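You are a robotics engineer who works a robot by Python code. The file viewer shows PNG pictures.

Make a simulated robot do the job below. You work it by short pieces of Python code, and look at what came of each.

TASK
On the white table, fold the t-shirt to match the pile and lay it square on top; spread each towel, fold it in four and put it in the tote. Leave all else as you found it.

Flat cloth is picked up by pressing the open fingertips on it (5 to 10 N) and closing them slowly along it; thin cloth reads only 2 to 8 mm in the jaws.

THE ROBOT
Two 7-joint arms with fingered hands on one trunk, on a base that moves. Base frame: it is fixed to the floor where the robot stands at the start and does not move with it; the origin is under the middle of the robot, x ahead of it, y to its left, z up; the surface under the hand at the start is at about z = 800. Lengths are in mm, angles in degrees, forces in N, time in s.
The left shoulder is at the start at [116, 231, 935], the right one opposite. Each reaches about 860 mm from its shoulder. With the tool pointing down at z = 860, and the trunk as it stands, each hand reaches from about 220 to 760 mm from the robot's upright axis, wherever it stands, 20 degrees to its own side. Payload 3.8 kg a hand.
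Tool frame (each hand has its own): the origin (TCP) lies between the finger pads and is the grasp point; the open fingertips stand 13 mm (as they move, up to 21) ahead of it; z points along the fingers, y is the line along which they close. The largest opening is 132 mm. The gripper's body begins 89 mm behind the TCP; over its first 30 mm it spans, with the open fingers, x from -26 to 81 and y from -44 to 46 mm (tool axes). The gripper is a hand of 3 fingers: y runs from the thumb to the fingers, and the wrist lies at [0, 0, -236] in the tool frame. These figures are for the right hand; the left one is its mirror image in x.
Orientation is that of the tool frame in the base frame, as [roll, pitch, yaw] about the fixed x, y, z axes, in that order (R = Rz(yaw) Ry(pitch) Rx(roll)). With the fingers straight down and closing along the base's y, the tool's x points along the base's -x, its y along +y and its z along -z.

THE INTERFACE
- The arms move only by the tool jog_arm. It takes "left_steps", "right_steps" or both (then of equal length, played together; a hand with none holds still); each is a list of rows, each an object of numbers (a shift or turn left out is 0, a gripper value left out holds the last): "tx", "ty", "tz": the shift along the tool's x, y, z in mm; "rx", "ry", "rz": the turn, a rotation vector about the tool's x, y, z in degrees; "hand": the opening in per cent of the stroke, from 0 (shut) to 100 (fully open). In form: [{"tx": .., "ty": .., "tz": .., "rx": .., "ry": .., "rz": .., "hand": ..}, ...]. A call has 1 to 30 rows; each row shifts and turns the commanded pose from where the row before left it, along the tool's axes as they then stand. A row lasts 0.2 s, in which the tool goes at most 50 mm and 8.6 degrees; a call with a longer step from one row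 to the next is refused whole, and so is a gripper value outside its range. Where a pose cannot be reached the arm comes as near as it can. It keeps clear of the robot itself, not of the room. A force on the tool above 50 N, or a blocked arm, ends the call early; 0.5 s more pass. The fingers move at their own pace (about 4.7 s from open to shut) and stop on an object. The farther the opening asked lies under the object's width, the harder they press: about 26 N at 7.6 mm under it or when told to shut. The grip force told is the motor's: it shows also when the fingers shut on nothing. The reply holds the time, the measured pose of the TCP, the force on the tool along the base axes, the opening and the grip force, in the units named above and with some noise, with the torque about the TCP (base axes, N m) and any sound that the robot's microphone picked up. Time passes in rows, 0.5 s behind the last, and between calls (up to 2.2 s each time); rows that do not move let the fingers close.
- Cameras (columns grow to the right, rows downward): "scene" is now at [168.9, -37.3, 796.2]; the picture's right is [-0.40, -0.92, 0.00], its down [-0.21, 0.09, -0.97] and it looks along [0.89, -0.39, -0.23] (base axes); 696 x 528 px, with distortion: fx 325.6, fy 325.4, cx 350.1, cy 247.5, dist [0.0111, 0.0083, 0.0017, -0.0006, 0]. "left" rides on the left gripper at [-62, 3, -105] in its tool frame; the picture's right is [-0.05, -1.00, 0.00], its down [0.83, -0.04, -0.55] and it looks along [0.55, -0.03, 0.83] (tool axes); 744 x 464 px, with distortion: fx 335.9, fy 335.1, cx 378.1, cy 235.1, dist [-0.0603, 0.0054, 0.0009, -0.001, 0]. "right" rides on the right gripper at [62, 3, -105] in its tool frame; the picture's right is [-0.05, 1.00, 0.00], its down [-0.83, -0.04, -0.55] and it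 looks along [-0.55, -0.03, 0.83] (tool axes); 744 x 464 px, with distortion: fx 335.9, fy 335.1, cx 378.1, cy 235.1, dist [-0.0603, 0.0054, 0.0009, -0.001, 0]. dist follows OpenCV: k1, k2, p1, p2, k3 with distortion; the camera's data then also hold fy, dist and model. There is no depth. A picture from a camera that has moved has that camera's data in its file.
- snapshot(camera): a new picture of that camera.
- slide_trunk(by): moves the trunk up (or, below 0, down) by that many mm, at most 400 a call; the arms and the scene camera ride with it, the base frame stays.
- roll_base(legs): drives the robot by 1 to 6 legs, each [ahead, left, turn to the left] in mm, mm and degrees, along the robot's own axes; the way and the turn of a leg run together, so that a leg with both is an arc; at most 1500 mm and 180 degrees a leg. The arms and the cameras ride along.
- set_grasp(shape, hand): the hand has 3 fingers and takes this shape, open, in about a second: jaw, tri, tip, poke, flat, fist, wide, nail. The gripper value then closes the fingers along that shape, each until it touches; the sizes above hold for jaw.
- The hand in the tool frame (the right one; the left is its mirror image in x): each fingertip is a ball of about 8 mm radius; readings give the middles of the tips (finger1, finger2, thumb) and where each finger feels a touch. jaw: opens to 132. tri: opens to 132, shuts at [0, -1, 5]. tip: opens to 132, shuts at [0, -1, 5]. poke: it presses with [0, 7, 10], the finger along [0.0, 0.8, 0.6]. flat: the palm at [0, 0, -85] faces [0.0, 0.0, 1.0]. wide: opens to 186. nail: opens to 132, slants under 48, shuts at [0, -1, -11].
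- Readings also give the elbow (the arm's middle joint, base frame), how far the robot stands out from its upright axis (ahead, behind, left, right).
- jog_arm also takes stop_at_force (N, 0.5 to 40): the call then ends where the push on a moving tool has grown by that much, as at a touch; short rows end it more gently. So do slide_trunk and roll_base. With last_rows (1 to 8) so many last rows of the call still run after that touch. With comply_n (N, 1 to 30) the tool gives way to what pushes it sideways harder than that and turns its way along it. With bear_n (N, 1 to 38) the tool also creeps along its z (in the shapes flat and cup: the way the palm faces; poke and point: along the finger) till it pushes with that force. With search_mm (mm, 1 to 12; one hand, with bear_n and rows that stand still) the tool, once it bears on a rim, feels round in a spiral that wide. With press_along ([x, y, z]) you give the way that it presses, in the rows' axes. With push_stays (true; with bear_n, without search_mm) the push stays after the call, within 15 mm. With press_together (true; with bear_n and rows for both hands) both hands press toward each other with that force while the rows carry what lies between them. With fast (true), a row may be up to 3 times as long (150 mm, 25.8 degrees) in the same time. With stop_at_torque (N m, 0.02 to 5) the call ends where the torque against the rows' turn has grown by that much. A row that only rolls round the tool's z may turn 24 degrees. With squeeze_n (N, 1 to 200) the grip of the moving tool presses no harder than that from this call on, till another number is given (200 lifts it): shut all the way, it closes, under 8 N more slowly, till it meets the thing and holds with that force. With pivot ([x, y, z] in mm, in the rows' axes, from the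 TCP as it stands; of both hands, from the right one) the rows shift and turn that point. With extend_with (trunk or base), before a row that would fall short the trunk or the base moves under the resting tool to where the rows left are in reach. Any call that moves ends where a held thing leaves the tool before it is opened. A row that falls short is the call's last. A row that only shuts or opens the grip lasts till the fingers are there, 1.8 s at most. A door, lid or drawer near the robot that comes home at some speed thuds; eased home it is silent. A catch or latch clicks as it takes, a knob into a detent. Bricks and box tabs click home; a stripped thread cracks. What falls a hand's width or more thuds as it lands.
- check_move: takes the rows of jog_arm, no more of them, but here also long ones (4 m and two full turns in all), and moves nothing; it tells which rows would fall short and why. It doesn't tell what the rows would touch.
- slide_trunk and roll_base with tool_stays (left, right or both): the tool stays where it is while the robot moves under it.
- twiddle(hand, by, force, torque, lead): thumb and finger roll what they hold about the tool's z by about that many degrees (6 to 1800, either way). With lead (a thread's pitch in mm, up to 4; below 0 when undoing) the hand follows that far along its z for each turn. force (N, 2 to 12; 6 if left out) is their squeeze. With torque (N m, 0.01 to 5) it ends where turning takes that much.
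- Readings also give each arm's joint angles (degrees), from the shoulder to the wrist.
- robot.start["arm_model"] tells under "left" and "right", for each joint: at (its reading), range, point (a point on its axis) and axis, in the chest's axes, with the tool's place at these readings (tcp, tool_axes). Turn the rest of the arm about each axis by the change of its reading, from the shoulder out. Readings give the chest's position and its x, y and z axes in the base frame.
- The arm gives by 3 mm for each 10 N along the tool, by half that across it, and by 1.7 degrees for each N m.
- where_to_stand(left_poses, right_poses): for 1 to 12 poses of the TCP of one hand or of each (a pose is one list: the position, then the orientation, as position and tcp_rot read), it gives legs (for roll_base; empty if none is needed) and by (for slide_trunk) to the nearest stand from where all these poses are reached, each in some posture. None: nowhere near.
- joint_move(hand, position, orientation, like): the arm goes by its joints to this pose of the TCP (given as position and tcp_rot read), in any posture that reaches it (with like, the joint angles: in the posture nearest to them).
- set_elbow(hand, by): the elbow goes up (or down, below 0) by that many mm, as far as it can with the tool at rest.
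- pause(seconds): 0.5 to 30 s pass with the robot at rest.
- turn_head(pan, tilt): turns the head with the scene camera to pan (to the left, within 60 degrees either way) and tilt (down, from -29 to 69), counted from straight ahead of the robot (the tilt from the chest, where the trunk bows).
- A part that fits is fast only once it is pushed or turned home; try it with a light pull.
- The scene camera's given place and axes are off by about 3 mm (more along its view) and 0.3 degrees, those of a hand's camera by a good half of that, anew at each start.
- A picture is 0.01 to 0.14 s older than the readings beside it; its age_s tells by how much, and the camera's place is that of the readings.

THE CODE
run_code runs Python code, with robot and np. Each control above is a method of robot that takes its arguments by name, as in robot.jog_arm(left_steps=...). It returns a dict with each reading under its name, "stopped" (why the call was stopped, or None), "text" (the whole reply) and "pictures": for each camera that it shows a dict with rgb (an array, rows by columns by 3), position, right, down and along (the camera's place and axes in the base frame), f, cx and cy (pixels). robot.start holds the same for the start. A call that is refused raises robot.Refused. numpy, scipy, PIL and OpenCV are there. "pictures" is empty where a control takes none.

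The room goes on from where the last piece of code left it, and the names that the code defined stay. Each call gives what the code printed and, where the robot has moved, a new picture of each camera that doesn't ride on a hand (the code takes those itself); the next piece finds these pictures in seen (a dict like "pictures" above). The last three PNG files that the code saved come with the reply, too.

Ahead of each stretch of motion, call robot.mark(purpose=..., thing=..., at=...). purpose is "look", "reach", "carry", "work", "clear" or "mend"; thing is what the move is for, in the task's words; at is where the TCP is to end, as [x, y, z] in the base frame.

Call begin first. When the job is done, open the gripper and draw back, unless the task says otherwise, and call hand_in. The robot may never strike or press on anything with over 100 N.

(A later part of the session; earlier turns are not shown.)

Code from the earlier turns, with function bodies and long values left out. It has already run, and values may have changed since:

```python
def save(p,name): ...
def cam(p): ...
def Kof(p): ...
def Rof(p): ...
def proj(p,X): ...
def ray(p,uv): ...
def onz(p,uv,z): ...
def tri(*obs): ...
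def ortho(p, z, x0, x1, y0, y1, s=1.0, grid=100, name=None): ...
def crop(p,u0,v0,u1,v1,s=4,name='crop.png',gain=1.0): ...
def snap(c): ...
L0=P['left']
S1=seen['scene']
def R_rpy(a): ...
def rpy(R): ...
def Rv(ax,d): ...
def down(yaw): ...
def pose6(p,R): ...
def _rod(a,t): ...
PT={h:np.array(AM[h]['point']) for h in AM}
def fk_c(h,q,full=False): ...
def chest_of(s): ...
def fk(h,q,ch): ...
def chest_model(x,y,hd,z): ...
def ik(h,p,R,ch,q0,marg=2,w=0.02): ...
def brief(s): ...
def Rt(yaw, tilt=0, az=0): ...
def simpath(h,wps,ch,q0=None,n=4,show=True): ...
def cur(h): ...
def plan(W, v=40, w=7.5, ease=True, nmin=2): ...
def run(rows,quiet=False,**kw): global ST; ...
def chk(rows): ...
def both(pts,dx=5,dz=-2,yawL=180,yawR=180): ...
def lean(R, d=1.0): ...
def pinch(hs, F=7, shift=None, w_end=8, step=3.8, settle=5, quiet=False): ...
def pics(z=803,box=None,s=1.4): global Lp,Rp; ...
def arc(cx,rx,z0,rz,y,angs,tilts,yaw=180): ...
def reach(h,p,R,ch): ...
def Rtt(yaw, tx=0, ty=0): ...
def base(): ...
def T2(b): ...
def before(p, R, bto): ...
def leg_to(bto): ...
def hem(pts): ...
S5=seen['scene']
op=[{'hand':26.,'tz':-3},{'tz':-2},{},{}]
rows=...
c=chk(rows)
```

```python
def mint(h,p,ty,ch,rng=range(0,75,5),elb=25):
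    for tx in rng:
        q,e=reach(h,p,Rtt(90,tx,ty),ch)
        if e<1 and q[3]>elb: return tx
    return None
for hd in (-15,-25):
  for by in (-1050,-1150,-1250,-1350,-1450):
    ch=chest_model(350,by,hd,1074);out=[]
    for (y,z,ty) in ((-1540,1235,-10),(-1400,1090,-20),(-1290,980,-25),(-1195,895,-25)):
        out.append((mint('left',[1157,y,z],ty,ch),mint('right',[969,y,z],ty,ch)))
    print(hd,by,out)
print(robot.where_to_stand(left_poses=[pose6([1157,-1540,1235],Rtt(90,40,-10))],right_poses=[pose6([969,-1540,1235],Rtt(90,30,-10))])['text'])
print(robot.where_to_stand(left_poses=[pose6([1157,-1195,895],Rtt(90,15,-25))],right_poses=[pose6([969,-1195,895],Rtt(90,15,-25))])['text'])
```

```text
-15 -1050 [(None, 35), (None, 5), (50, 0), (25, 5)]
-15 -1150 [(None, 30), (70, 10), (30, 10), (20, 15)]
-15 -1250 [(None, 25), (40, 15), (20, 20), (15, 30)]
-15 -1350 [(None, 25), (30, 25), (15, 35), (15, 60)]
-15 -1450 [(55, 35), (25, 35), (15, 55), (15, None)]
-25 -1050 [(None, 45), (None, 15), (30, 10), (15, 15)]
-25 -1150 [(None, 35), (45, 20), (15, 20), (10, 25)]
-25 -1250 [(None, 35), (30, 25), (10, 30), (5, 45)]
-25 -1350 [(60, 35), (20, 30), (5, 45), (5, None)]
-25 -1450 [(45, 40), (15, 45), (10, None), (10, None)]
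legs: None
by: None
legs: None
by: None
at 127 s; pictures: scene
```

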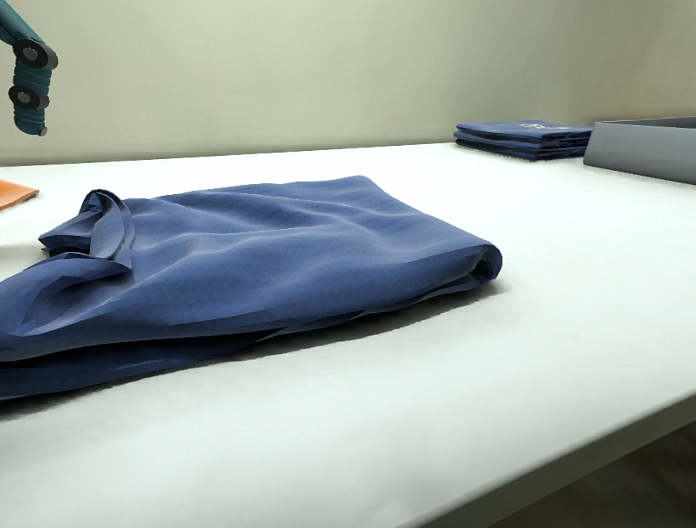

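```python
SH={h:PT[h][1] for h in PT}
def quick(h,p,R,ch):
    w=np.asarray(p,float)-236*R[:,2];s=ch[1]@SH[h]+ch[0];return np.linalg.norm(w-s)
# calibrate shoulder-wrist distance against elbow angle
for el in (12,20,30,45,60,90,120,140):
    q=np.array([110,50,-80,el,-80,80,0.]);p,R,pts=fk_c('left',q,True);print(el,round(np.linalg.norm(p-236*R[:,2]-SH['left'])),end='; ')
print()
def best(h,p,ch,tys,dmax=598):
    for tx in range(0,70,3):
        for ty in tys:
            if quick(h,p,Rtt(90,tx,ty),ch)<dmax: return tx,ty
    return (99,0)
for cz in (1074,1130):
 for hd in (-10,-20,-30):
  for by in (-1150,-1250,-1350,-1450):
    ch=chest_model(360,by,hd,cz);out=[]
    for (y,z,tys) in ((-1535,1205,(-10,-25,-40,-55,0,15)),(-1380,1060,(-25,-40,-10,0)),(-1195,895,(-25,-15,-5))):
        out.append((best('left',[1157,y,z],ch,tys),best('right',[969,y,z],ch,tys)))
    print(cz,hd,by,out)
```

```text
12 629; 20 627; 30 621; 45 602; 60 573; 90 486; 120 366; 140 273; 
1074 -10 -1150 [((99, 0), (6, -55)), ((99, 0), (3, -25)), ((27, -25), (3, -5))]
1074 -10 -1250 [((99, 0), (12, -55)), ((36, -40), (6, -10)), ((21, -25), (15, -5))]
1074 -10 -1350 [((51, -55), (18, 15)), ((27, -40), (12, 0)), ((21, -25), (36, -5))]
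1074 -10 -1450 [((36, -55), (21, 15)), ((24, -40), (24, 0)), ((21, -5), (99, 0))]
1074 -20 -1150 [((99, 0), (18, -55)), ((36, -40), (12, -25)), ((15, -25), (15, -5))]
1074 -20 -1250 [((99, 0), (21, -55)), ((21, -40), (15, 0)), ((12, -25), (27, -5))]
1074 -20 -1350 [((33, -55), (27, 15)), ((18, -40), (21, 0)), ((12, -25), (51, -5))]
1074 -20 -1450 [((27, -55), (30, 15)), ((15, -40), (36, 0)), ((12, -5), (99, 0))]
1074 -30 -1150 [((99, 0), (27, -55)), ((21, -40), (21, 0)), ((6, -25), (24, -5))]
1074 -30 -1250 [((36, -55), (30, -55)), ((12, -40), (24, 0)), ((3, -25), (39, -5))]
1074 -30 -1350 [((24, -55), (36, -55)), ((9, -40), (33, 0)), ((6, -25), (99, 0))]
1074 -30 -1450 [((18, -55), (39, 15)), ((9, -40), (45, 0)), ((6, -5), (99, 0))]
1130 -10 -1150 [((99, 0), (9, -55)), ((99, 0), (6, -25)), ((39, -25), (12, -5))]
1130 -10 -1250 [((99, 0), (12, -55)), ((45, -40), (9, -10)), ((33, -25), (24, -5))]
1130 -10 -1350 [((99, 0), (18, -10)), ((33, -40), (15, 0)), ((30, -25), (48, -5))]
1130 -10 -1450 [((42, -55), (18, 15)), ((30, -40), (27, 0)), ((30, -5), (99, 0))]
1130 -20 -1150 [((99, 0), (18, -55)), ((48, -40), (15, -25)), ((27, -25), (21, -5))]
1130 -20 -1250 [((99, 0), (21, -55)), ((30, -40), (18, 0)), ((21, -25), (36, -5))]
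1130 -20 -1350 [((39, -55), (27, -10)), ((21, -40), (24, 0)), ((21, -25), (99, 0))]
1130 -20 -1450 [((30, -55), (27, 15)), ((21, -25), (36, 0)), ((21, -5), (99, 0))]
1130 -30 -1150 [((99, 0), (27, -55)), ((30, -40), (24, -10)), ((15, -25), (33, -5))]
1130 -30 -1250 [((42, -55), (30, -55)), ((18, -40), (27, 0)), ((12, -25), (48, -5))]
1130 -30 -1350 [((24, -55), (36, -10)), ((12, -40), (33, 0)), ((12, -25), (99, 0))]
1130 -30 -1450 [((18, -55), (36, 15)), ((12, -40), (45, 0)), ((15, -15), (99, 0))]
at 127 s; pictures: none, as the robot has not moved
```

```python
print('leg foot',onz(S1,[(514,368),(523,369)],0))
print('leg top',onz(S1,[(537,232),(556,222)],765))
print('table corner',onz(S1,[(562,209)],802))
crop(S1,430,190,620,390,4,'crop.png',2.2)
# knees seen from the left camera at the start (L0, trunk high) and at x=324 (L2)
for z in (350,400,450): print(z,onz(L0,[(392,190),(492,195),(425,185)],z))
for pose in ([1000,-1600,900],[1000,-1700,900],[900,-1800,900]):
    print(robot.where_to_stand(left_poses=[pose6(pose,Rt(90))])['text'].replace('\n',' '))
print(base())
```

```text
leg foot [[  544.1 -1627.2     0. ]
 [  509.7 -1650.9     0. ]]
leg top [[  489.5 -1376.4   765. ]
 [  482.3 -1603.9   765. ]]
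table corner [[  492.6 -1716.6   802. ]]
350 [[  52.8  135.2  350. ]
 [  52.2 -192.   350. ]
 [  75.8   31.5  350. ]]
400 [[  77.1  138.7  400. ]
 [  76.6 -171.7  400. ]
 [  99.    40.3  400. ]]
450 [[ 101.5  142.2  450. ]
 [ 100.9 -151.4  450. ]
 [ 122.1   49.2  450. ]]
legs: [[300.0, -750.0, 0.0], [0.0, 0.0, -60.0]] by: 0.0
legs: [[300.0, -750.0, 0.0], [0.0, 0.0, -60.0]] by: 0.0
legs: [[300.0, -1200.0, 0.0], [0.0, 0.0, -30.0]] by: 0.0
[ 235.4 -536.2  -15.1]
at 127 s; pictures: scene, crop.png
```

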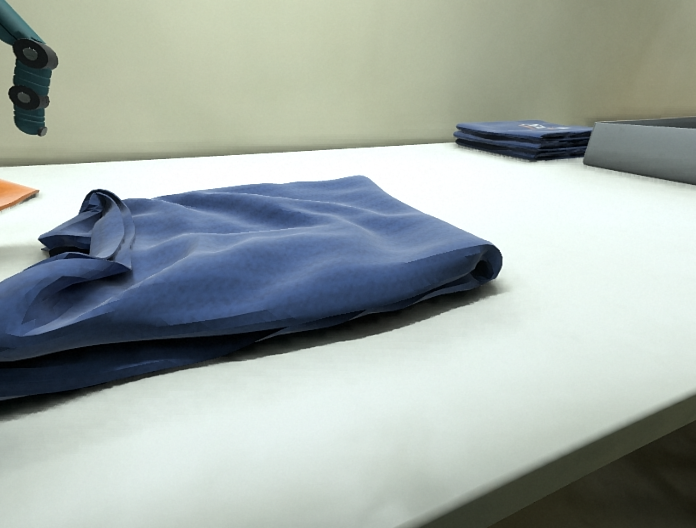

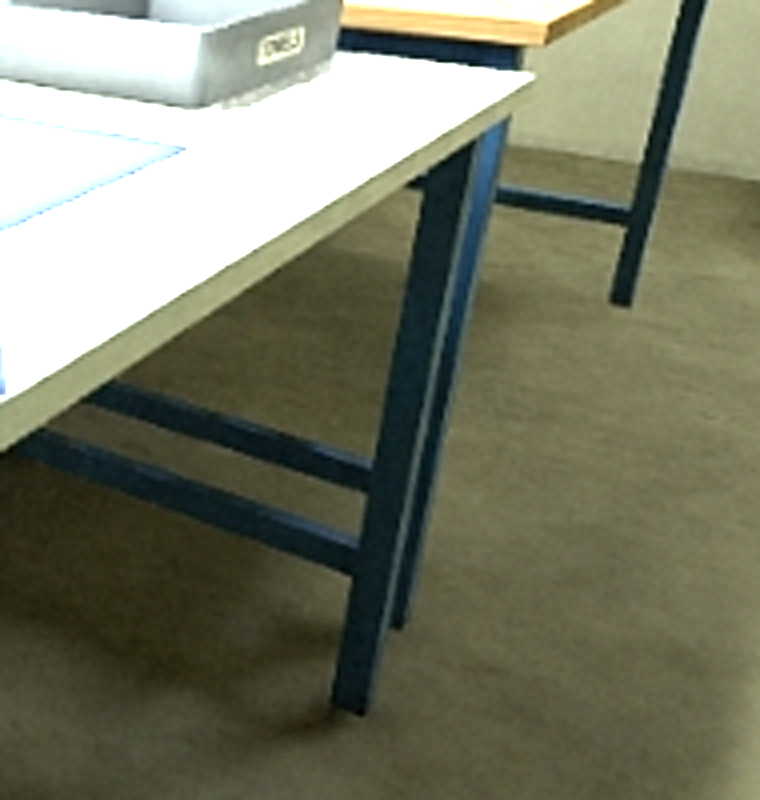

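```python
robot.mark(purpose="reach", thing="t-shirt", at=[592,-742,820])
rows=plan({'left':[([785,-735,905],Rtt(90,10,15),35)],'right':[([592,-742,905],Rtt(90,10,15),35)]},v=40)
c=chk(rows)
if 'every row' in c['text']: run(rows)
pics(815,(500,900,-900,-400),s=2)
```

```text
9 rows: every row is in reach
left fingertips at the last pose, as now bent (base frame): [[798.0, -710.0, 908.0], [774.0, -709.0, 904.0], [786.0, -760.0, 893.0]]
right fingertips at the last pose, as now bent (base frame): [[582.0, -716.0, 903.0], [606.0, -717.0, 907.0], [594.0, -766.0, 893.0]]
t=129.9 stopped=None base=[235.4, -536.2, -15.1] chest=[276.2, -545.3, 1072.9] bow=26.9
 left: p=[784.6, -735.4, 905.4] rot=[164.7, 9.8, 177.5] F=[-0.5, -0.2, 0.1] w=44.0 gf=0.0 q=[132.6, 14.2, -93.9, 48.9, -80.3, 95.8, -15.8]
 right: p=[592.5, -742.5, 903.0] rot=[164.7, 9.7, 177.4] F=[0.7, 0.3, 1.0] w=45.1 gf=0.1 q=[116.6, 78.5, -77.4, 134.4, 98.3, -66.2, -21.4]
left joints allow a turn about the tool's z of: [150.0, -190.0] | right joints allow a turn about the tool's z of: [190.0, -150.0]
at 130 s; pictures: scene, hands.png, oL.png, oR.png
```

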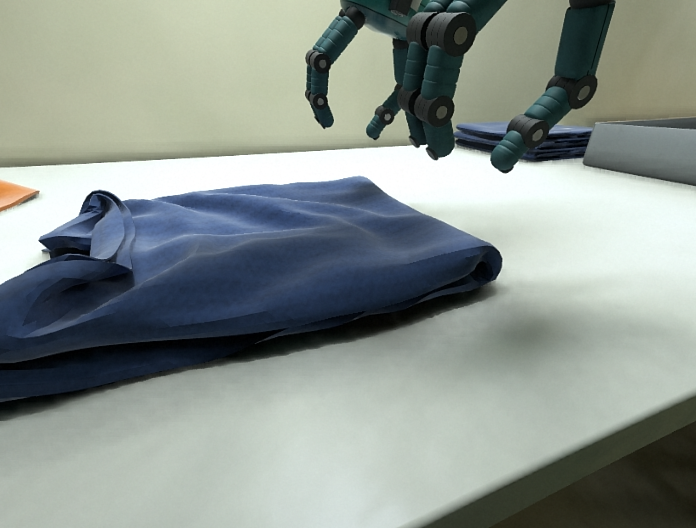

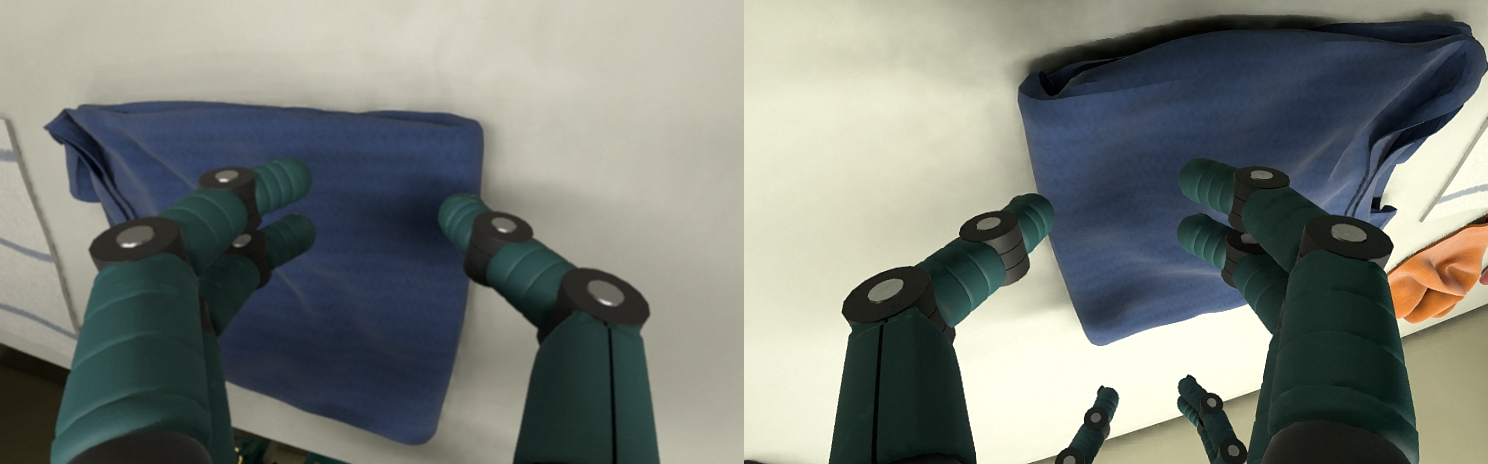

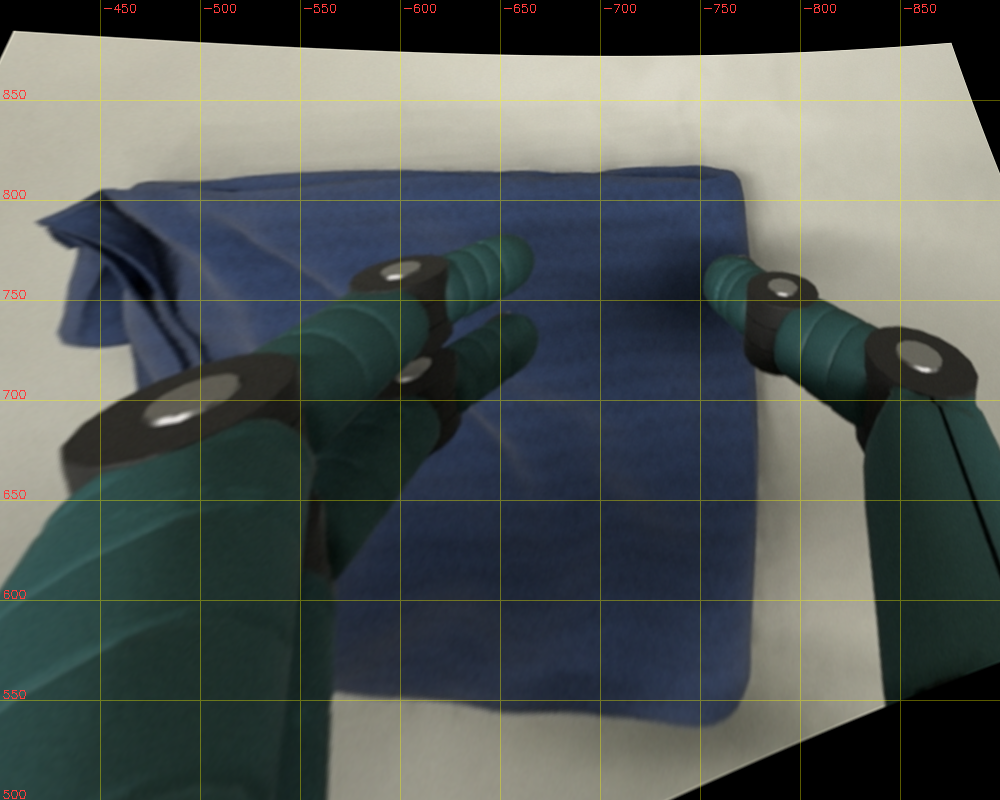

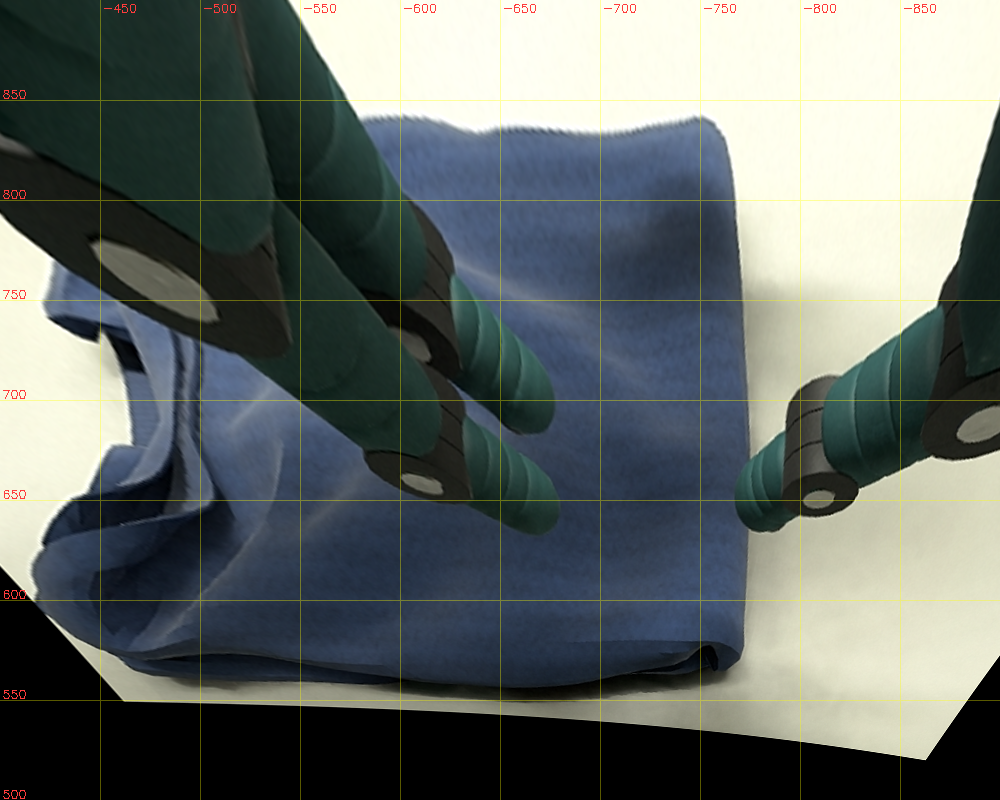

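```python
rows=plan({'left':[([784,-758,870],Rtt(90,10,15)),([783,-757,832],Rtt(90,10,15))],'right':[([592,-757,870],Rtt(90,10,15)),([591,-756,830],Rtt(90,10,15))]},v=20)
c=chk(rows)
if 'every row' in c['text']:
    run(rows)
    robot.mark(purpose="work", thing="t-shirt", at=[592,-740,822])
    pinch(['left','right'],F=8,shift={'left':1,'right':1},w_end=16)
pics()
```

```text
6 rows: every row is in reach
left fingertips at the last pose, as now bent (base frame): [[796.0, -726.0, 836.0], [773.0, -725.0, 832.0], [784.0, -786.0, 819.0]]
right fingertips at the last pose, as now bent (base frame): [[581.0, -724.0, 832.0], [604.0, -725.0, 836.0], [592.0, -785.0, 817.0]]
t=131.6 stopped=None base=[235.4, -536.2, -15.1] chest=[276.4, -545.0, 1073.4] bow=26.9
 left: p=[783.2, -756.3, 831.3] rot=[164.8, 9.8, 177.5] F=[-0.4, -0.1, 0.4] w=44.0 gf=0.1 q=[126.1, 6.2, -96.3, 39.6, -83.1, 90.8, -17.3]
 right: p=[591.8, -755.4, 830.7] rot=[164.6, 9.6, 177.4] F=[0.6, 0.6, 1.3] w=45.3 gf=0.1 q=[108.0, 77.9, -83.3, 134.8, 85.9, -59.6, -21.3]
left joints allow a turn about the tool's z of: [150.0, -190.0] | right joints allow a turn about the tool's z of: [190.0, -150.0]
pressed [([785.0, -754.2, 823.2], [-2.8, -0.6, 9.8], [-0.29, -0.02, -0.09]), ([593.0, -752.7, 821.5], [1.4, -0.6, 6.7], [-0.29, 0.18, 0.05])]
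t=137.5 stopped=None base=[235.4, -536.2, -15.1] chest=[275.6, -544.7, 1073.1] bow=26.8
 left: p=[786.3, -737.3, 818.6] rot=[164.8, 9.7, 177.4] F=[-1.3, -2.3, 7.8] w=13.3 gf=25.3 q=[124.9, 10.8, -96.9, 47.1, -83.8, 89.0, -14.5]
 right: p=[594.8, -735.4, 816.9] rot=[164.5, 9.7, 177.4] F=[0.7, -0.7, 7.9] w=13.0 gf=26.0 q=[106.7, 73.2, -83.6, 134.1, 81.8, -59.7, -16.9]
left joints allow a turn about the tool's z of: [150.0, -190.0] | right joints allow a turn about the tool's z of: [190.0, -150.0]
at 139 s; pictures: scene, hands.png
```

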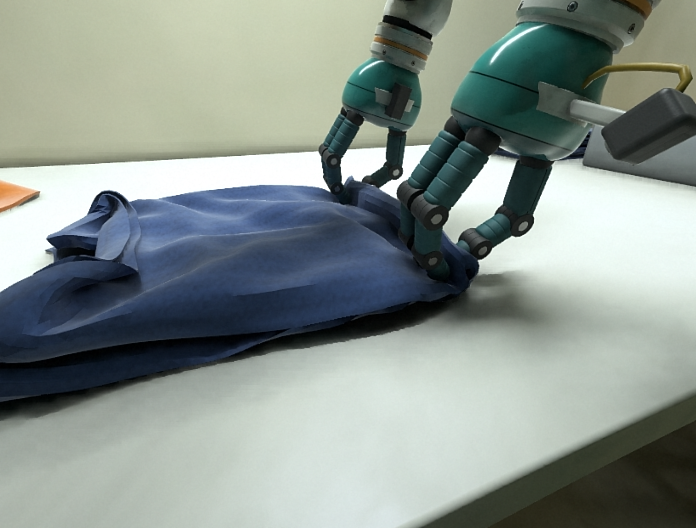

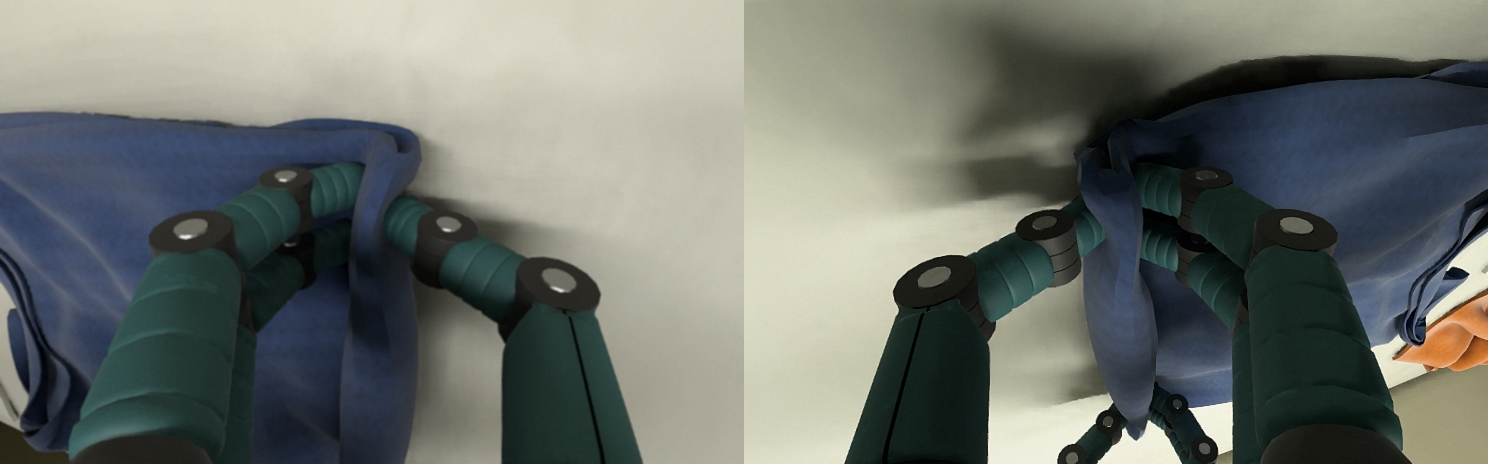

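```python
robot.mark(purpose="carry", thing="t-shirt", at=[966,-1195,895])
B2=(360,-1355,-20)
FL=([1157,-1530,1215],Rtt(90,35,-42));FR=([964,-1530,1215],Rtt(90,30,-15))
pl,Rl=before(*FL,B2);pr,Rr=before(*FR,B2);print(pl,pr)
rows=plan({'left':[([787,-725,900],Rtt(90,10,10)),([800,-680,1040],Rtt(90,12,-5)),([840,-650,1160],Rtt(90,18,-15))],
           'right':[([595,-724,899],Rtt(90,10,10)),([608,-680,1040],Rtt(90,12,0)),([648,-652,1160],Rtt(90,18,-5))]},v=28)
c=chk(rows)
if 'every row' in c['text']: run(rows)
pics()
```

```text
[1044.4 -642.5 1215. ] [ 852.1 -659.  1215. ]
14 rows: every row is in reach
left fingertips at the last pose, as now bent (base frame): [[854.0, -639.0, 1153.0], [831.0, -641.0, 1147.0], [842.0, -659.0, 1158.0]]
right fingertips at the last pose, as now bent (base frame): [[639.0, -641.0, 1148.0], [662.0, -640.0, 1155.0], [650.0, -660.0, 1156.0]]
t=142.4 stopped=None base=[235.3, -536.2, -15.1] chest=[276.3, -544.9, 1073.0] bow=26.9
 left: p=[841.2, -649.7, 1156.7] rot=[-164.0, 17.4, -175.1] F=[-0.8, -0.4, -0.8] w=12.3 gf=25.9 q=[144.8, 48.9, -79.0, 68.8, -76.3, 89.9, -18.1]
 right: p=[649.7, -651.6, 1156.1] rot=[-174.6, 17.8, -178.5] F=[1.0, 0.2, -0.5] w=12.0 gf=25.9 q=[151.9, 48.1, -71.5, 97.0, 111.3, -102.5, -20.3]
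left joints allow a turn about the tool's z of: [150.0, -190.0] | right joints allow a turn about the tool's z of: [200.0, -150.0]
at 143 s; pictures: scene, hands.png
```

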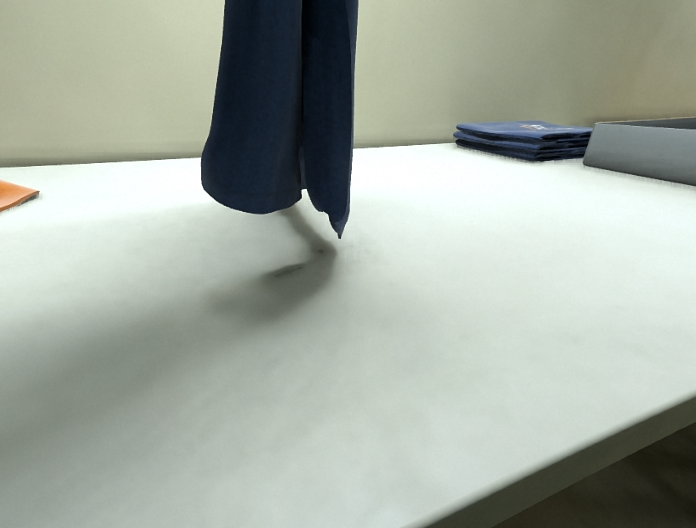

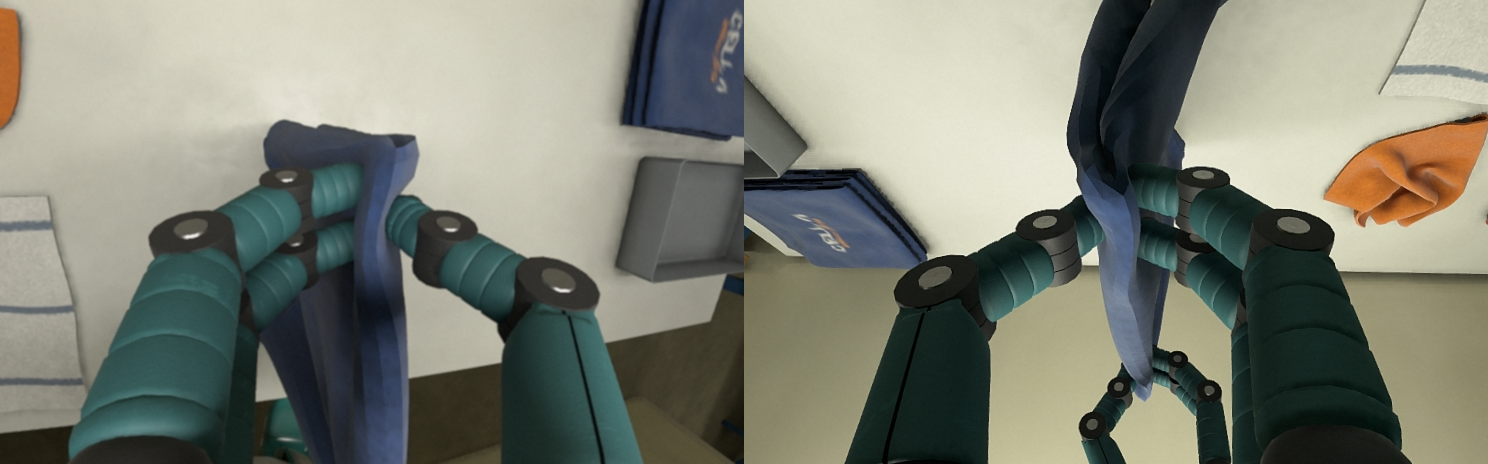

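```python
FL=([1157,-1530,1226],Rtt(90,36,-42));FR=([964,-1530,1226],Rtt(90,31,-15))
pl,Rl=before(*FL,B2);pr,Rr=before(*FR,B2)
rows=plan({'left':[(pl,Rl)],'right':[(pr,Rr)]},v=25)
c=chk(rows)
if 'every row' in c['text']:
    run(rows)
    b=base()
    # keep x short of the final stand for the long leg, close in with the last one
    legs=[leg_to((330,-1200,-20))]
    ST=robot.roll_base(legs=legs);brief(ST)
pics(864,(850,1300,-1650,-1100),s=2)
```

```text
10 rows: every row is in reach
left fingertips at the last pose, as now bent (base frame): [[1056.0, -631.0, 1221.0], [1038.0, -643.0, 1211.0], [1046.0, -651.0, 1231.0]]
right fingertips at the last pose, as now bent (base frame): [[842.0, -651.0, 1215.0], [863.0, -645.0, 1226.0], [853.0, -667.0, 1227.0]]
t=148.6 stopped=None base=[235.3, -536.2, -15.1] chest=[276.7, -545.1, 1072.2] bow=27.0
 left: p=[1044.0, -643.9, 1224.5] rot=[-132.2, 25.9, -149.3] F=[-2.5, -0.7, -0.4] w=12.3 gf=25.6 q=[140.1, 38.5, -74.0, 26.9, -84.2, 63.8, -34.4]
 right: p=[852.1, -658.4, 1224.9] rot=[-162.4, 29.6, -166.0] F=[2.3, 0.0, -1.0] w=11.8 gf=26.1 q=[154.0, 25.7, -78.4, 44.3, 88.2, -96.4, -63.9]
left joints allow a turn about the tool's z of: [130.0, -210.0] | right joints allow a turn about the tool's z of: [230.0, -100.0]
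t=154.9 stopped=None base=[327.6, -1192.2, -19.7] chest=[367.9, -1208.1, 1071.9] bow=27.0
 left: p=[1125.4, -1366.5, 1225.0] rot=[-132.1, 25.9, -153.7] F=[-2.6, -0.7, -0.4] w=12.3 gf=26.1 q=[140.2, 38.5, -74.0, 26.7, -84.2, 63.8, -34.5]
 right: p=[932.9, -1366.0, 1225.6] rot=[-162.4, 29.7, -170.5] F=[2.5, -0.6, -1.1] w=11.8 gf=26.0 q=[154.0, 25.6, -78.4, 44.1, 88.2, -96.3, -64.0]
at 156 s; pictures: scene, hands.png, oL.png, oR.png
```

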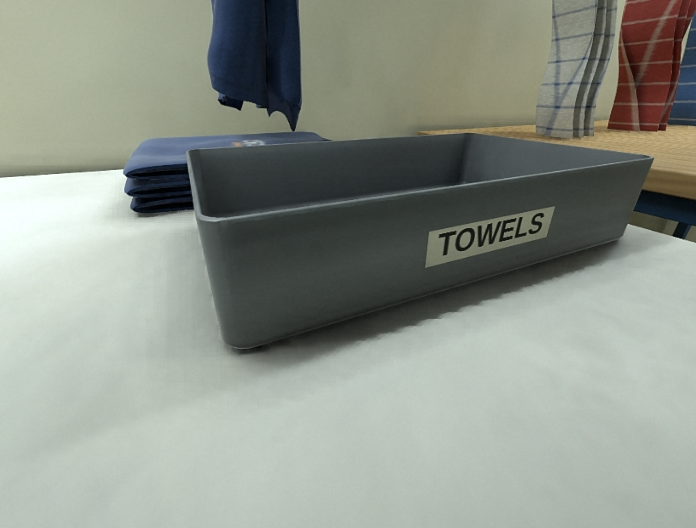

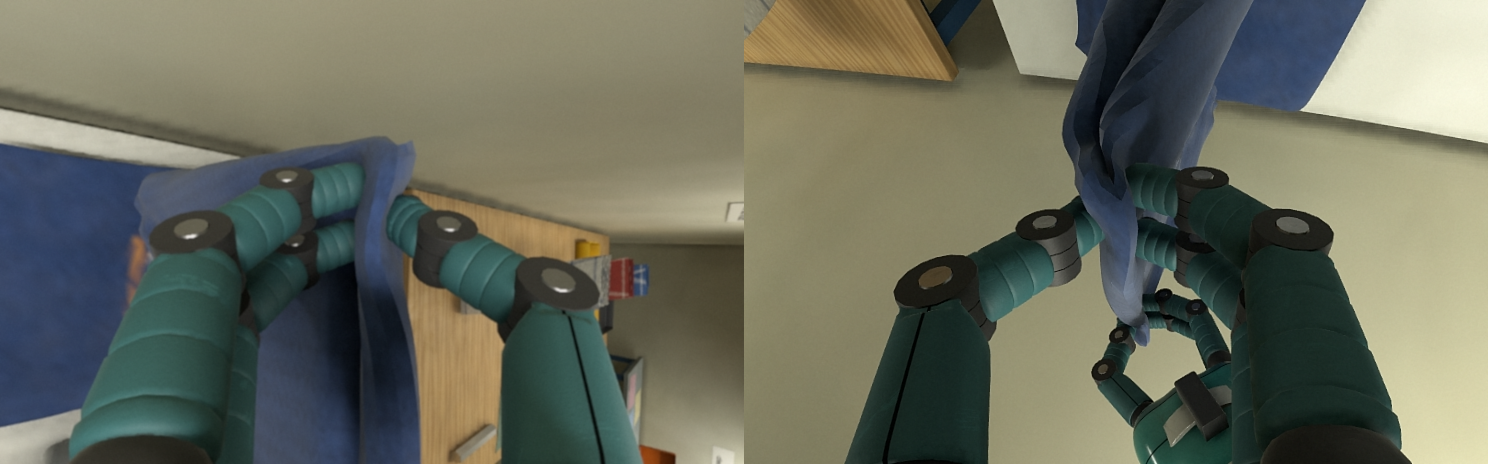

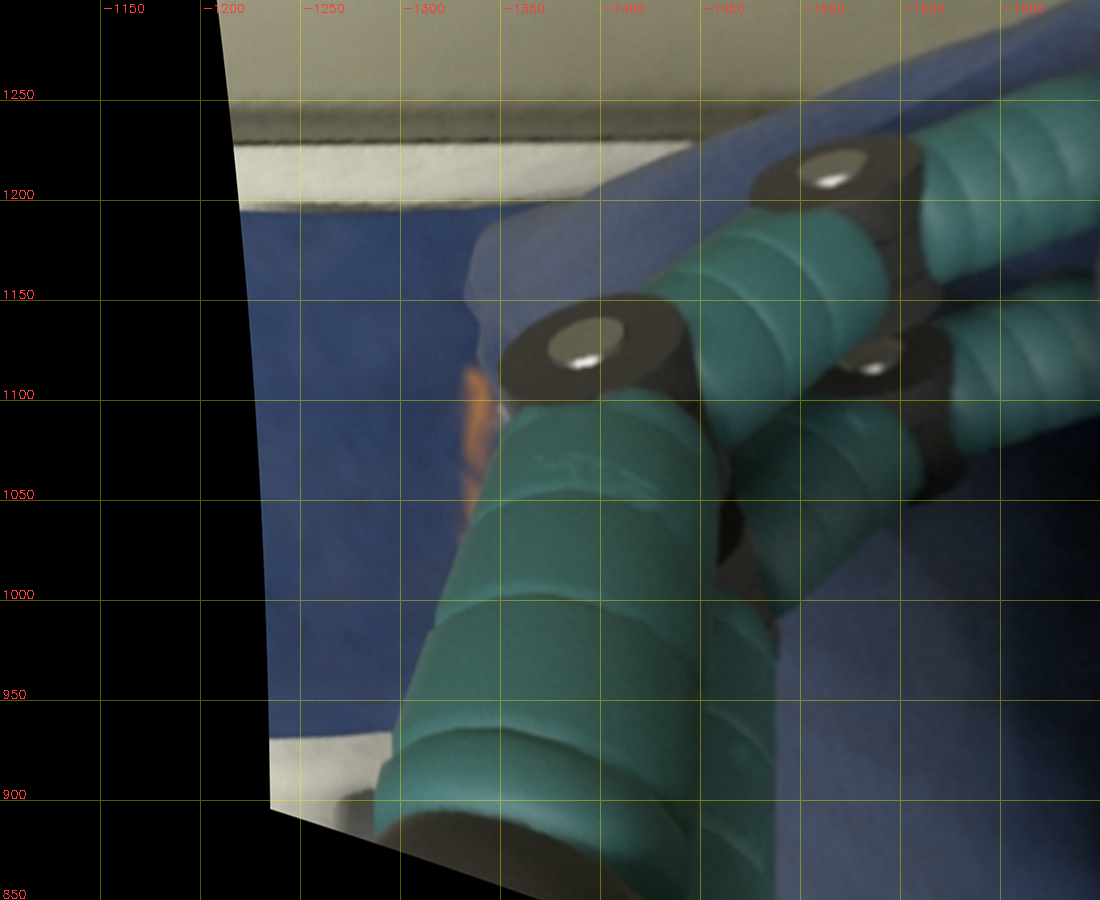

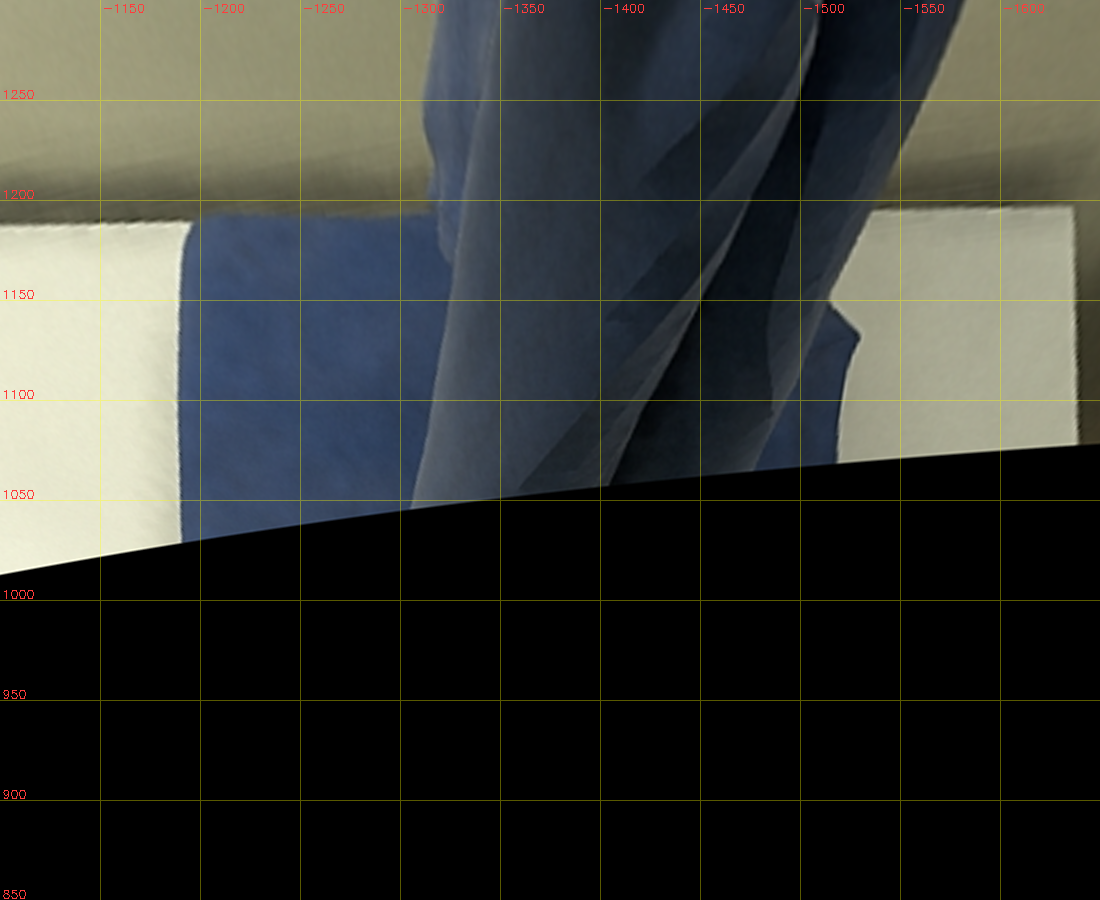

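```python
ST=robot.roll_base(legs=[leg_to((360,-1355,-19.7))]);brief(ST)
xL,xR=1157,968
rows=plan({'left':[([xL,-1518,1192],Rtt(90,34,-42)),([xL,-1430,1105],Rtt(90,30,-40)),([xL,-1345,1022],Rtt(90,30,-38))],
           'right':[([xR,-1518,1192],Rtt(90,30,-12)),([xR,-1430,1105],Rtt(90,30,-8)),([xR,-1345,1022],Rtt(90,32,-8))]},v=22)
c=chk(rows)
if 'every row' in c['text']: run(rows)
pics(870,(850,1300,-1650,-1100),s=2)
```

```text
t=158.7 stopped=None base=[361.2, -1353.9, -19.5] chest=[401.0, -1370.2, 1072.0] bow=27.0
 left: p=[1158.5, -1525.9, 1224.7] rot=[-132.2, 25.9, -153.5] F=[-2.3, -0.6, -0.5] w=12.3 gf=25.4 q=[140.2, 38.7, -74.1, 27.2, -84.3, 63.8, -34.1]
 right: p=[966.6, -1526.5, 1224.9] rot=[-162.4, 29.7, -170.4] F=[2.8, -0.2, -1.2] w=11.8 gf=26.0 q=[153.9, 25.6, -78.4, 44.2, 88.2, -96.2, -63.9]

14 rows: every row is in reach
left fingertips at the last pose, as now bent (base frame): [[1169.0, -1335.0, 1019.0], [1148.0, -1342.0, 1010.0], [1158.0, -1352.0, 1027.0]]
right fingertips at the last pose, as now bent (base frame): [[959.0, -1336.0, 1012.0], [980.0, -1333.0, 1024.0], [969.0, -1354.0, 1022.0]]
t=162.5 stopped=None base=[361.2, -1354.1, -19.5] chest=[400.5, -1370.0, 1072.8] bow=26.9
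 left: p=[1157.3, -1344.8, 1022.0] rot=[-137.6, 23.4, -160.2] F=[-0.9, -0.6, -0.3] w=12.3 gf=26.2 q=[112.3, 75.7, -71.8, 75.1, -80.5, 50.3, -34.2]
 right: p=[968.2, -1345.3, 1022.2] rot=[-170.4, 31.5, -175.2] F=[1.5, -0.1, 0.1] w=11.8 gf=26.2 q=[142.2, 9.0, -81.6, 56.8, 82.2, -82.1, -31.8]
left joints allow a turn about the tool's z of: [130.0, -210.0] | right joints allow a turn about the tool's z of: [210.0, -140.0]
at 164 s; pictures: scene, hands.png, oL.png, oR.png
```

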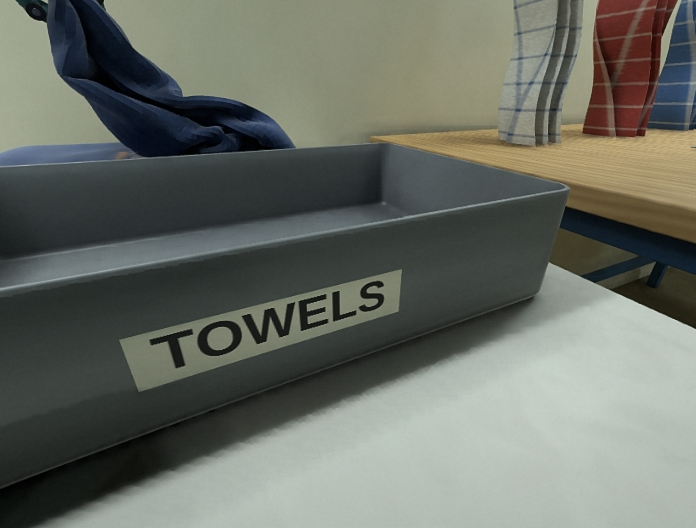

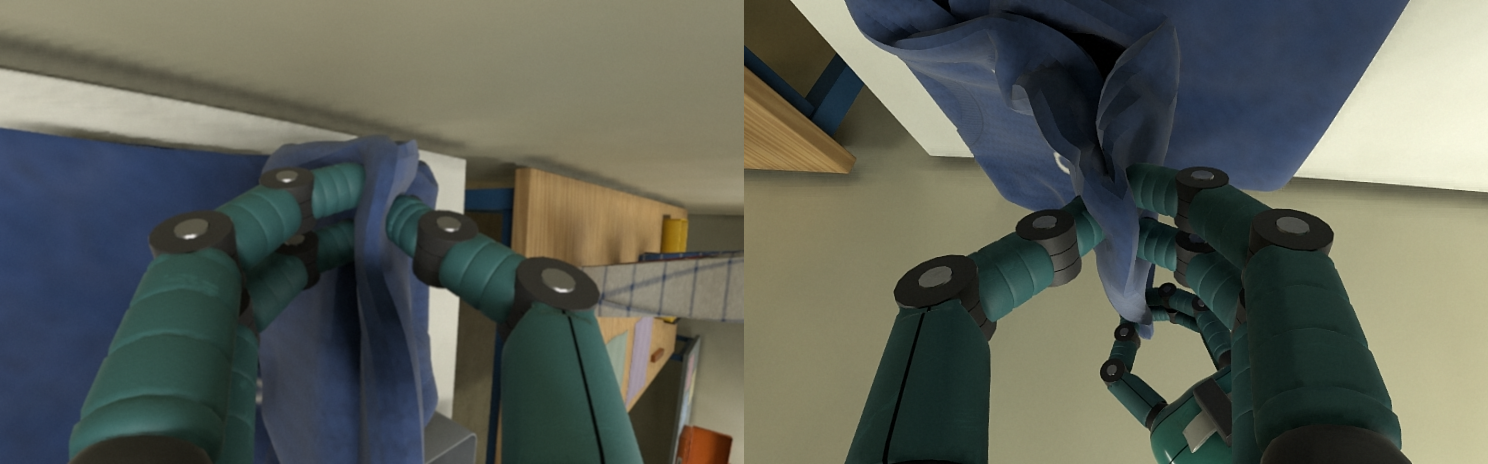

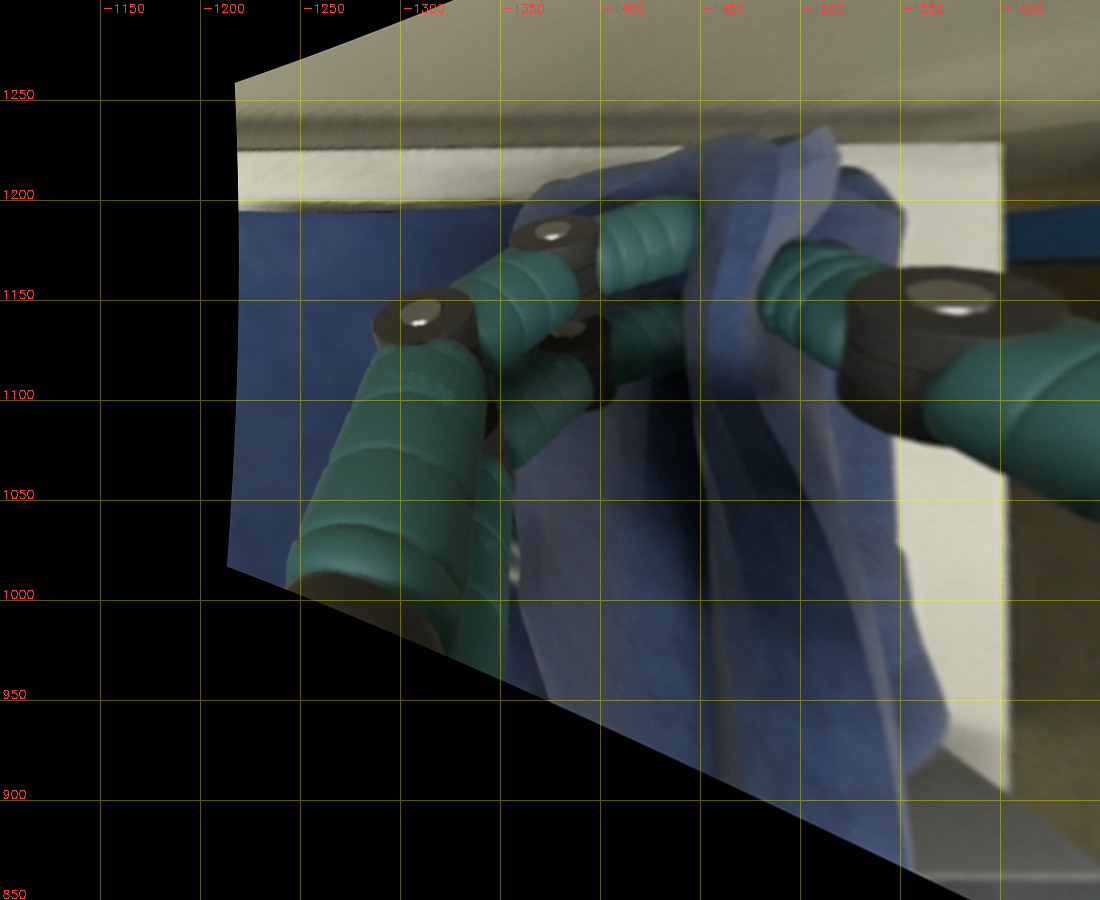

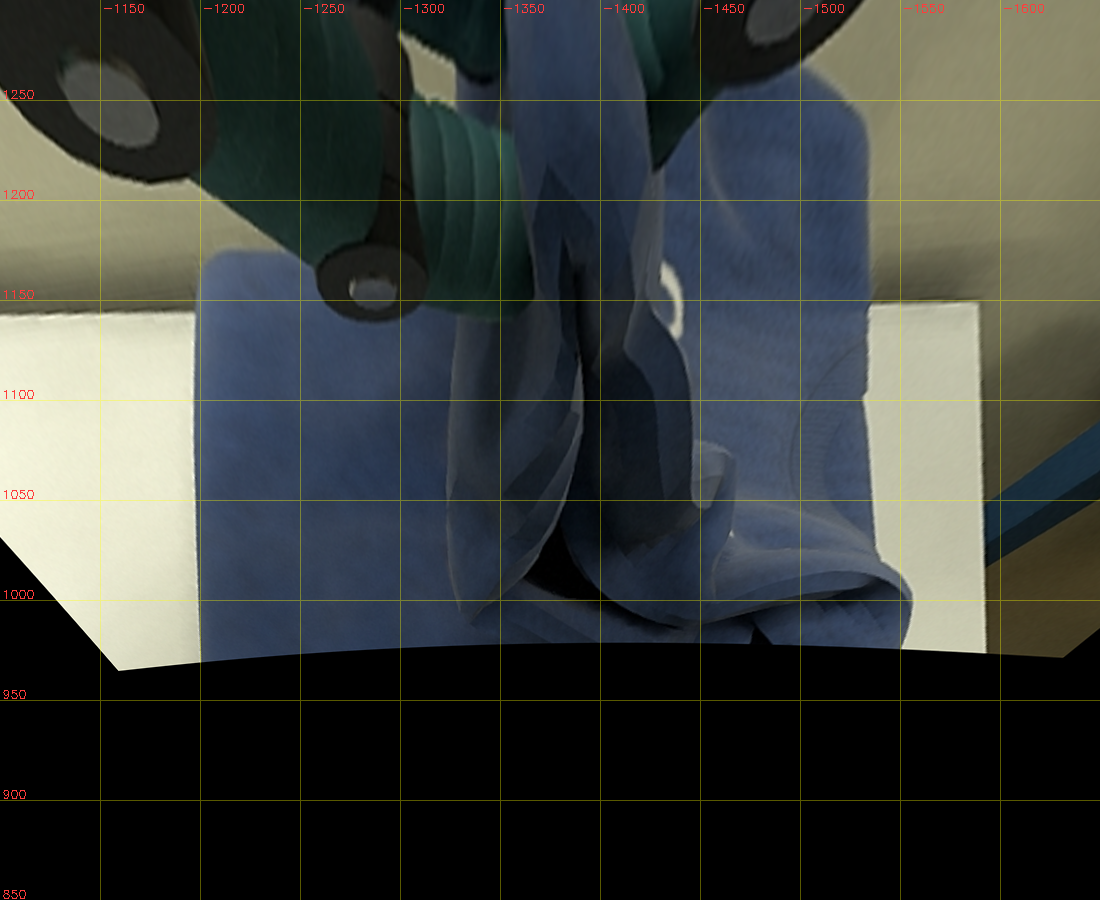

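```python
S6=snap('scene')
crop(S6,0,0,340,180,4,'crop.png',2.0)
crop(Rp,60,0,480,260,3,'crop2.png',1.6)
crop(Lp,330,120,500,464,3,'crop3.png',1.4);
```

```text
at 166 s; pictures: crop.png, crop2.png, crop3.png
```

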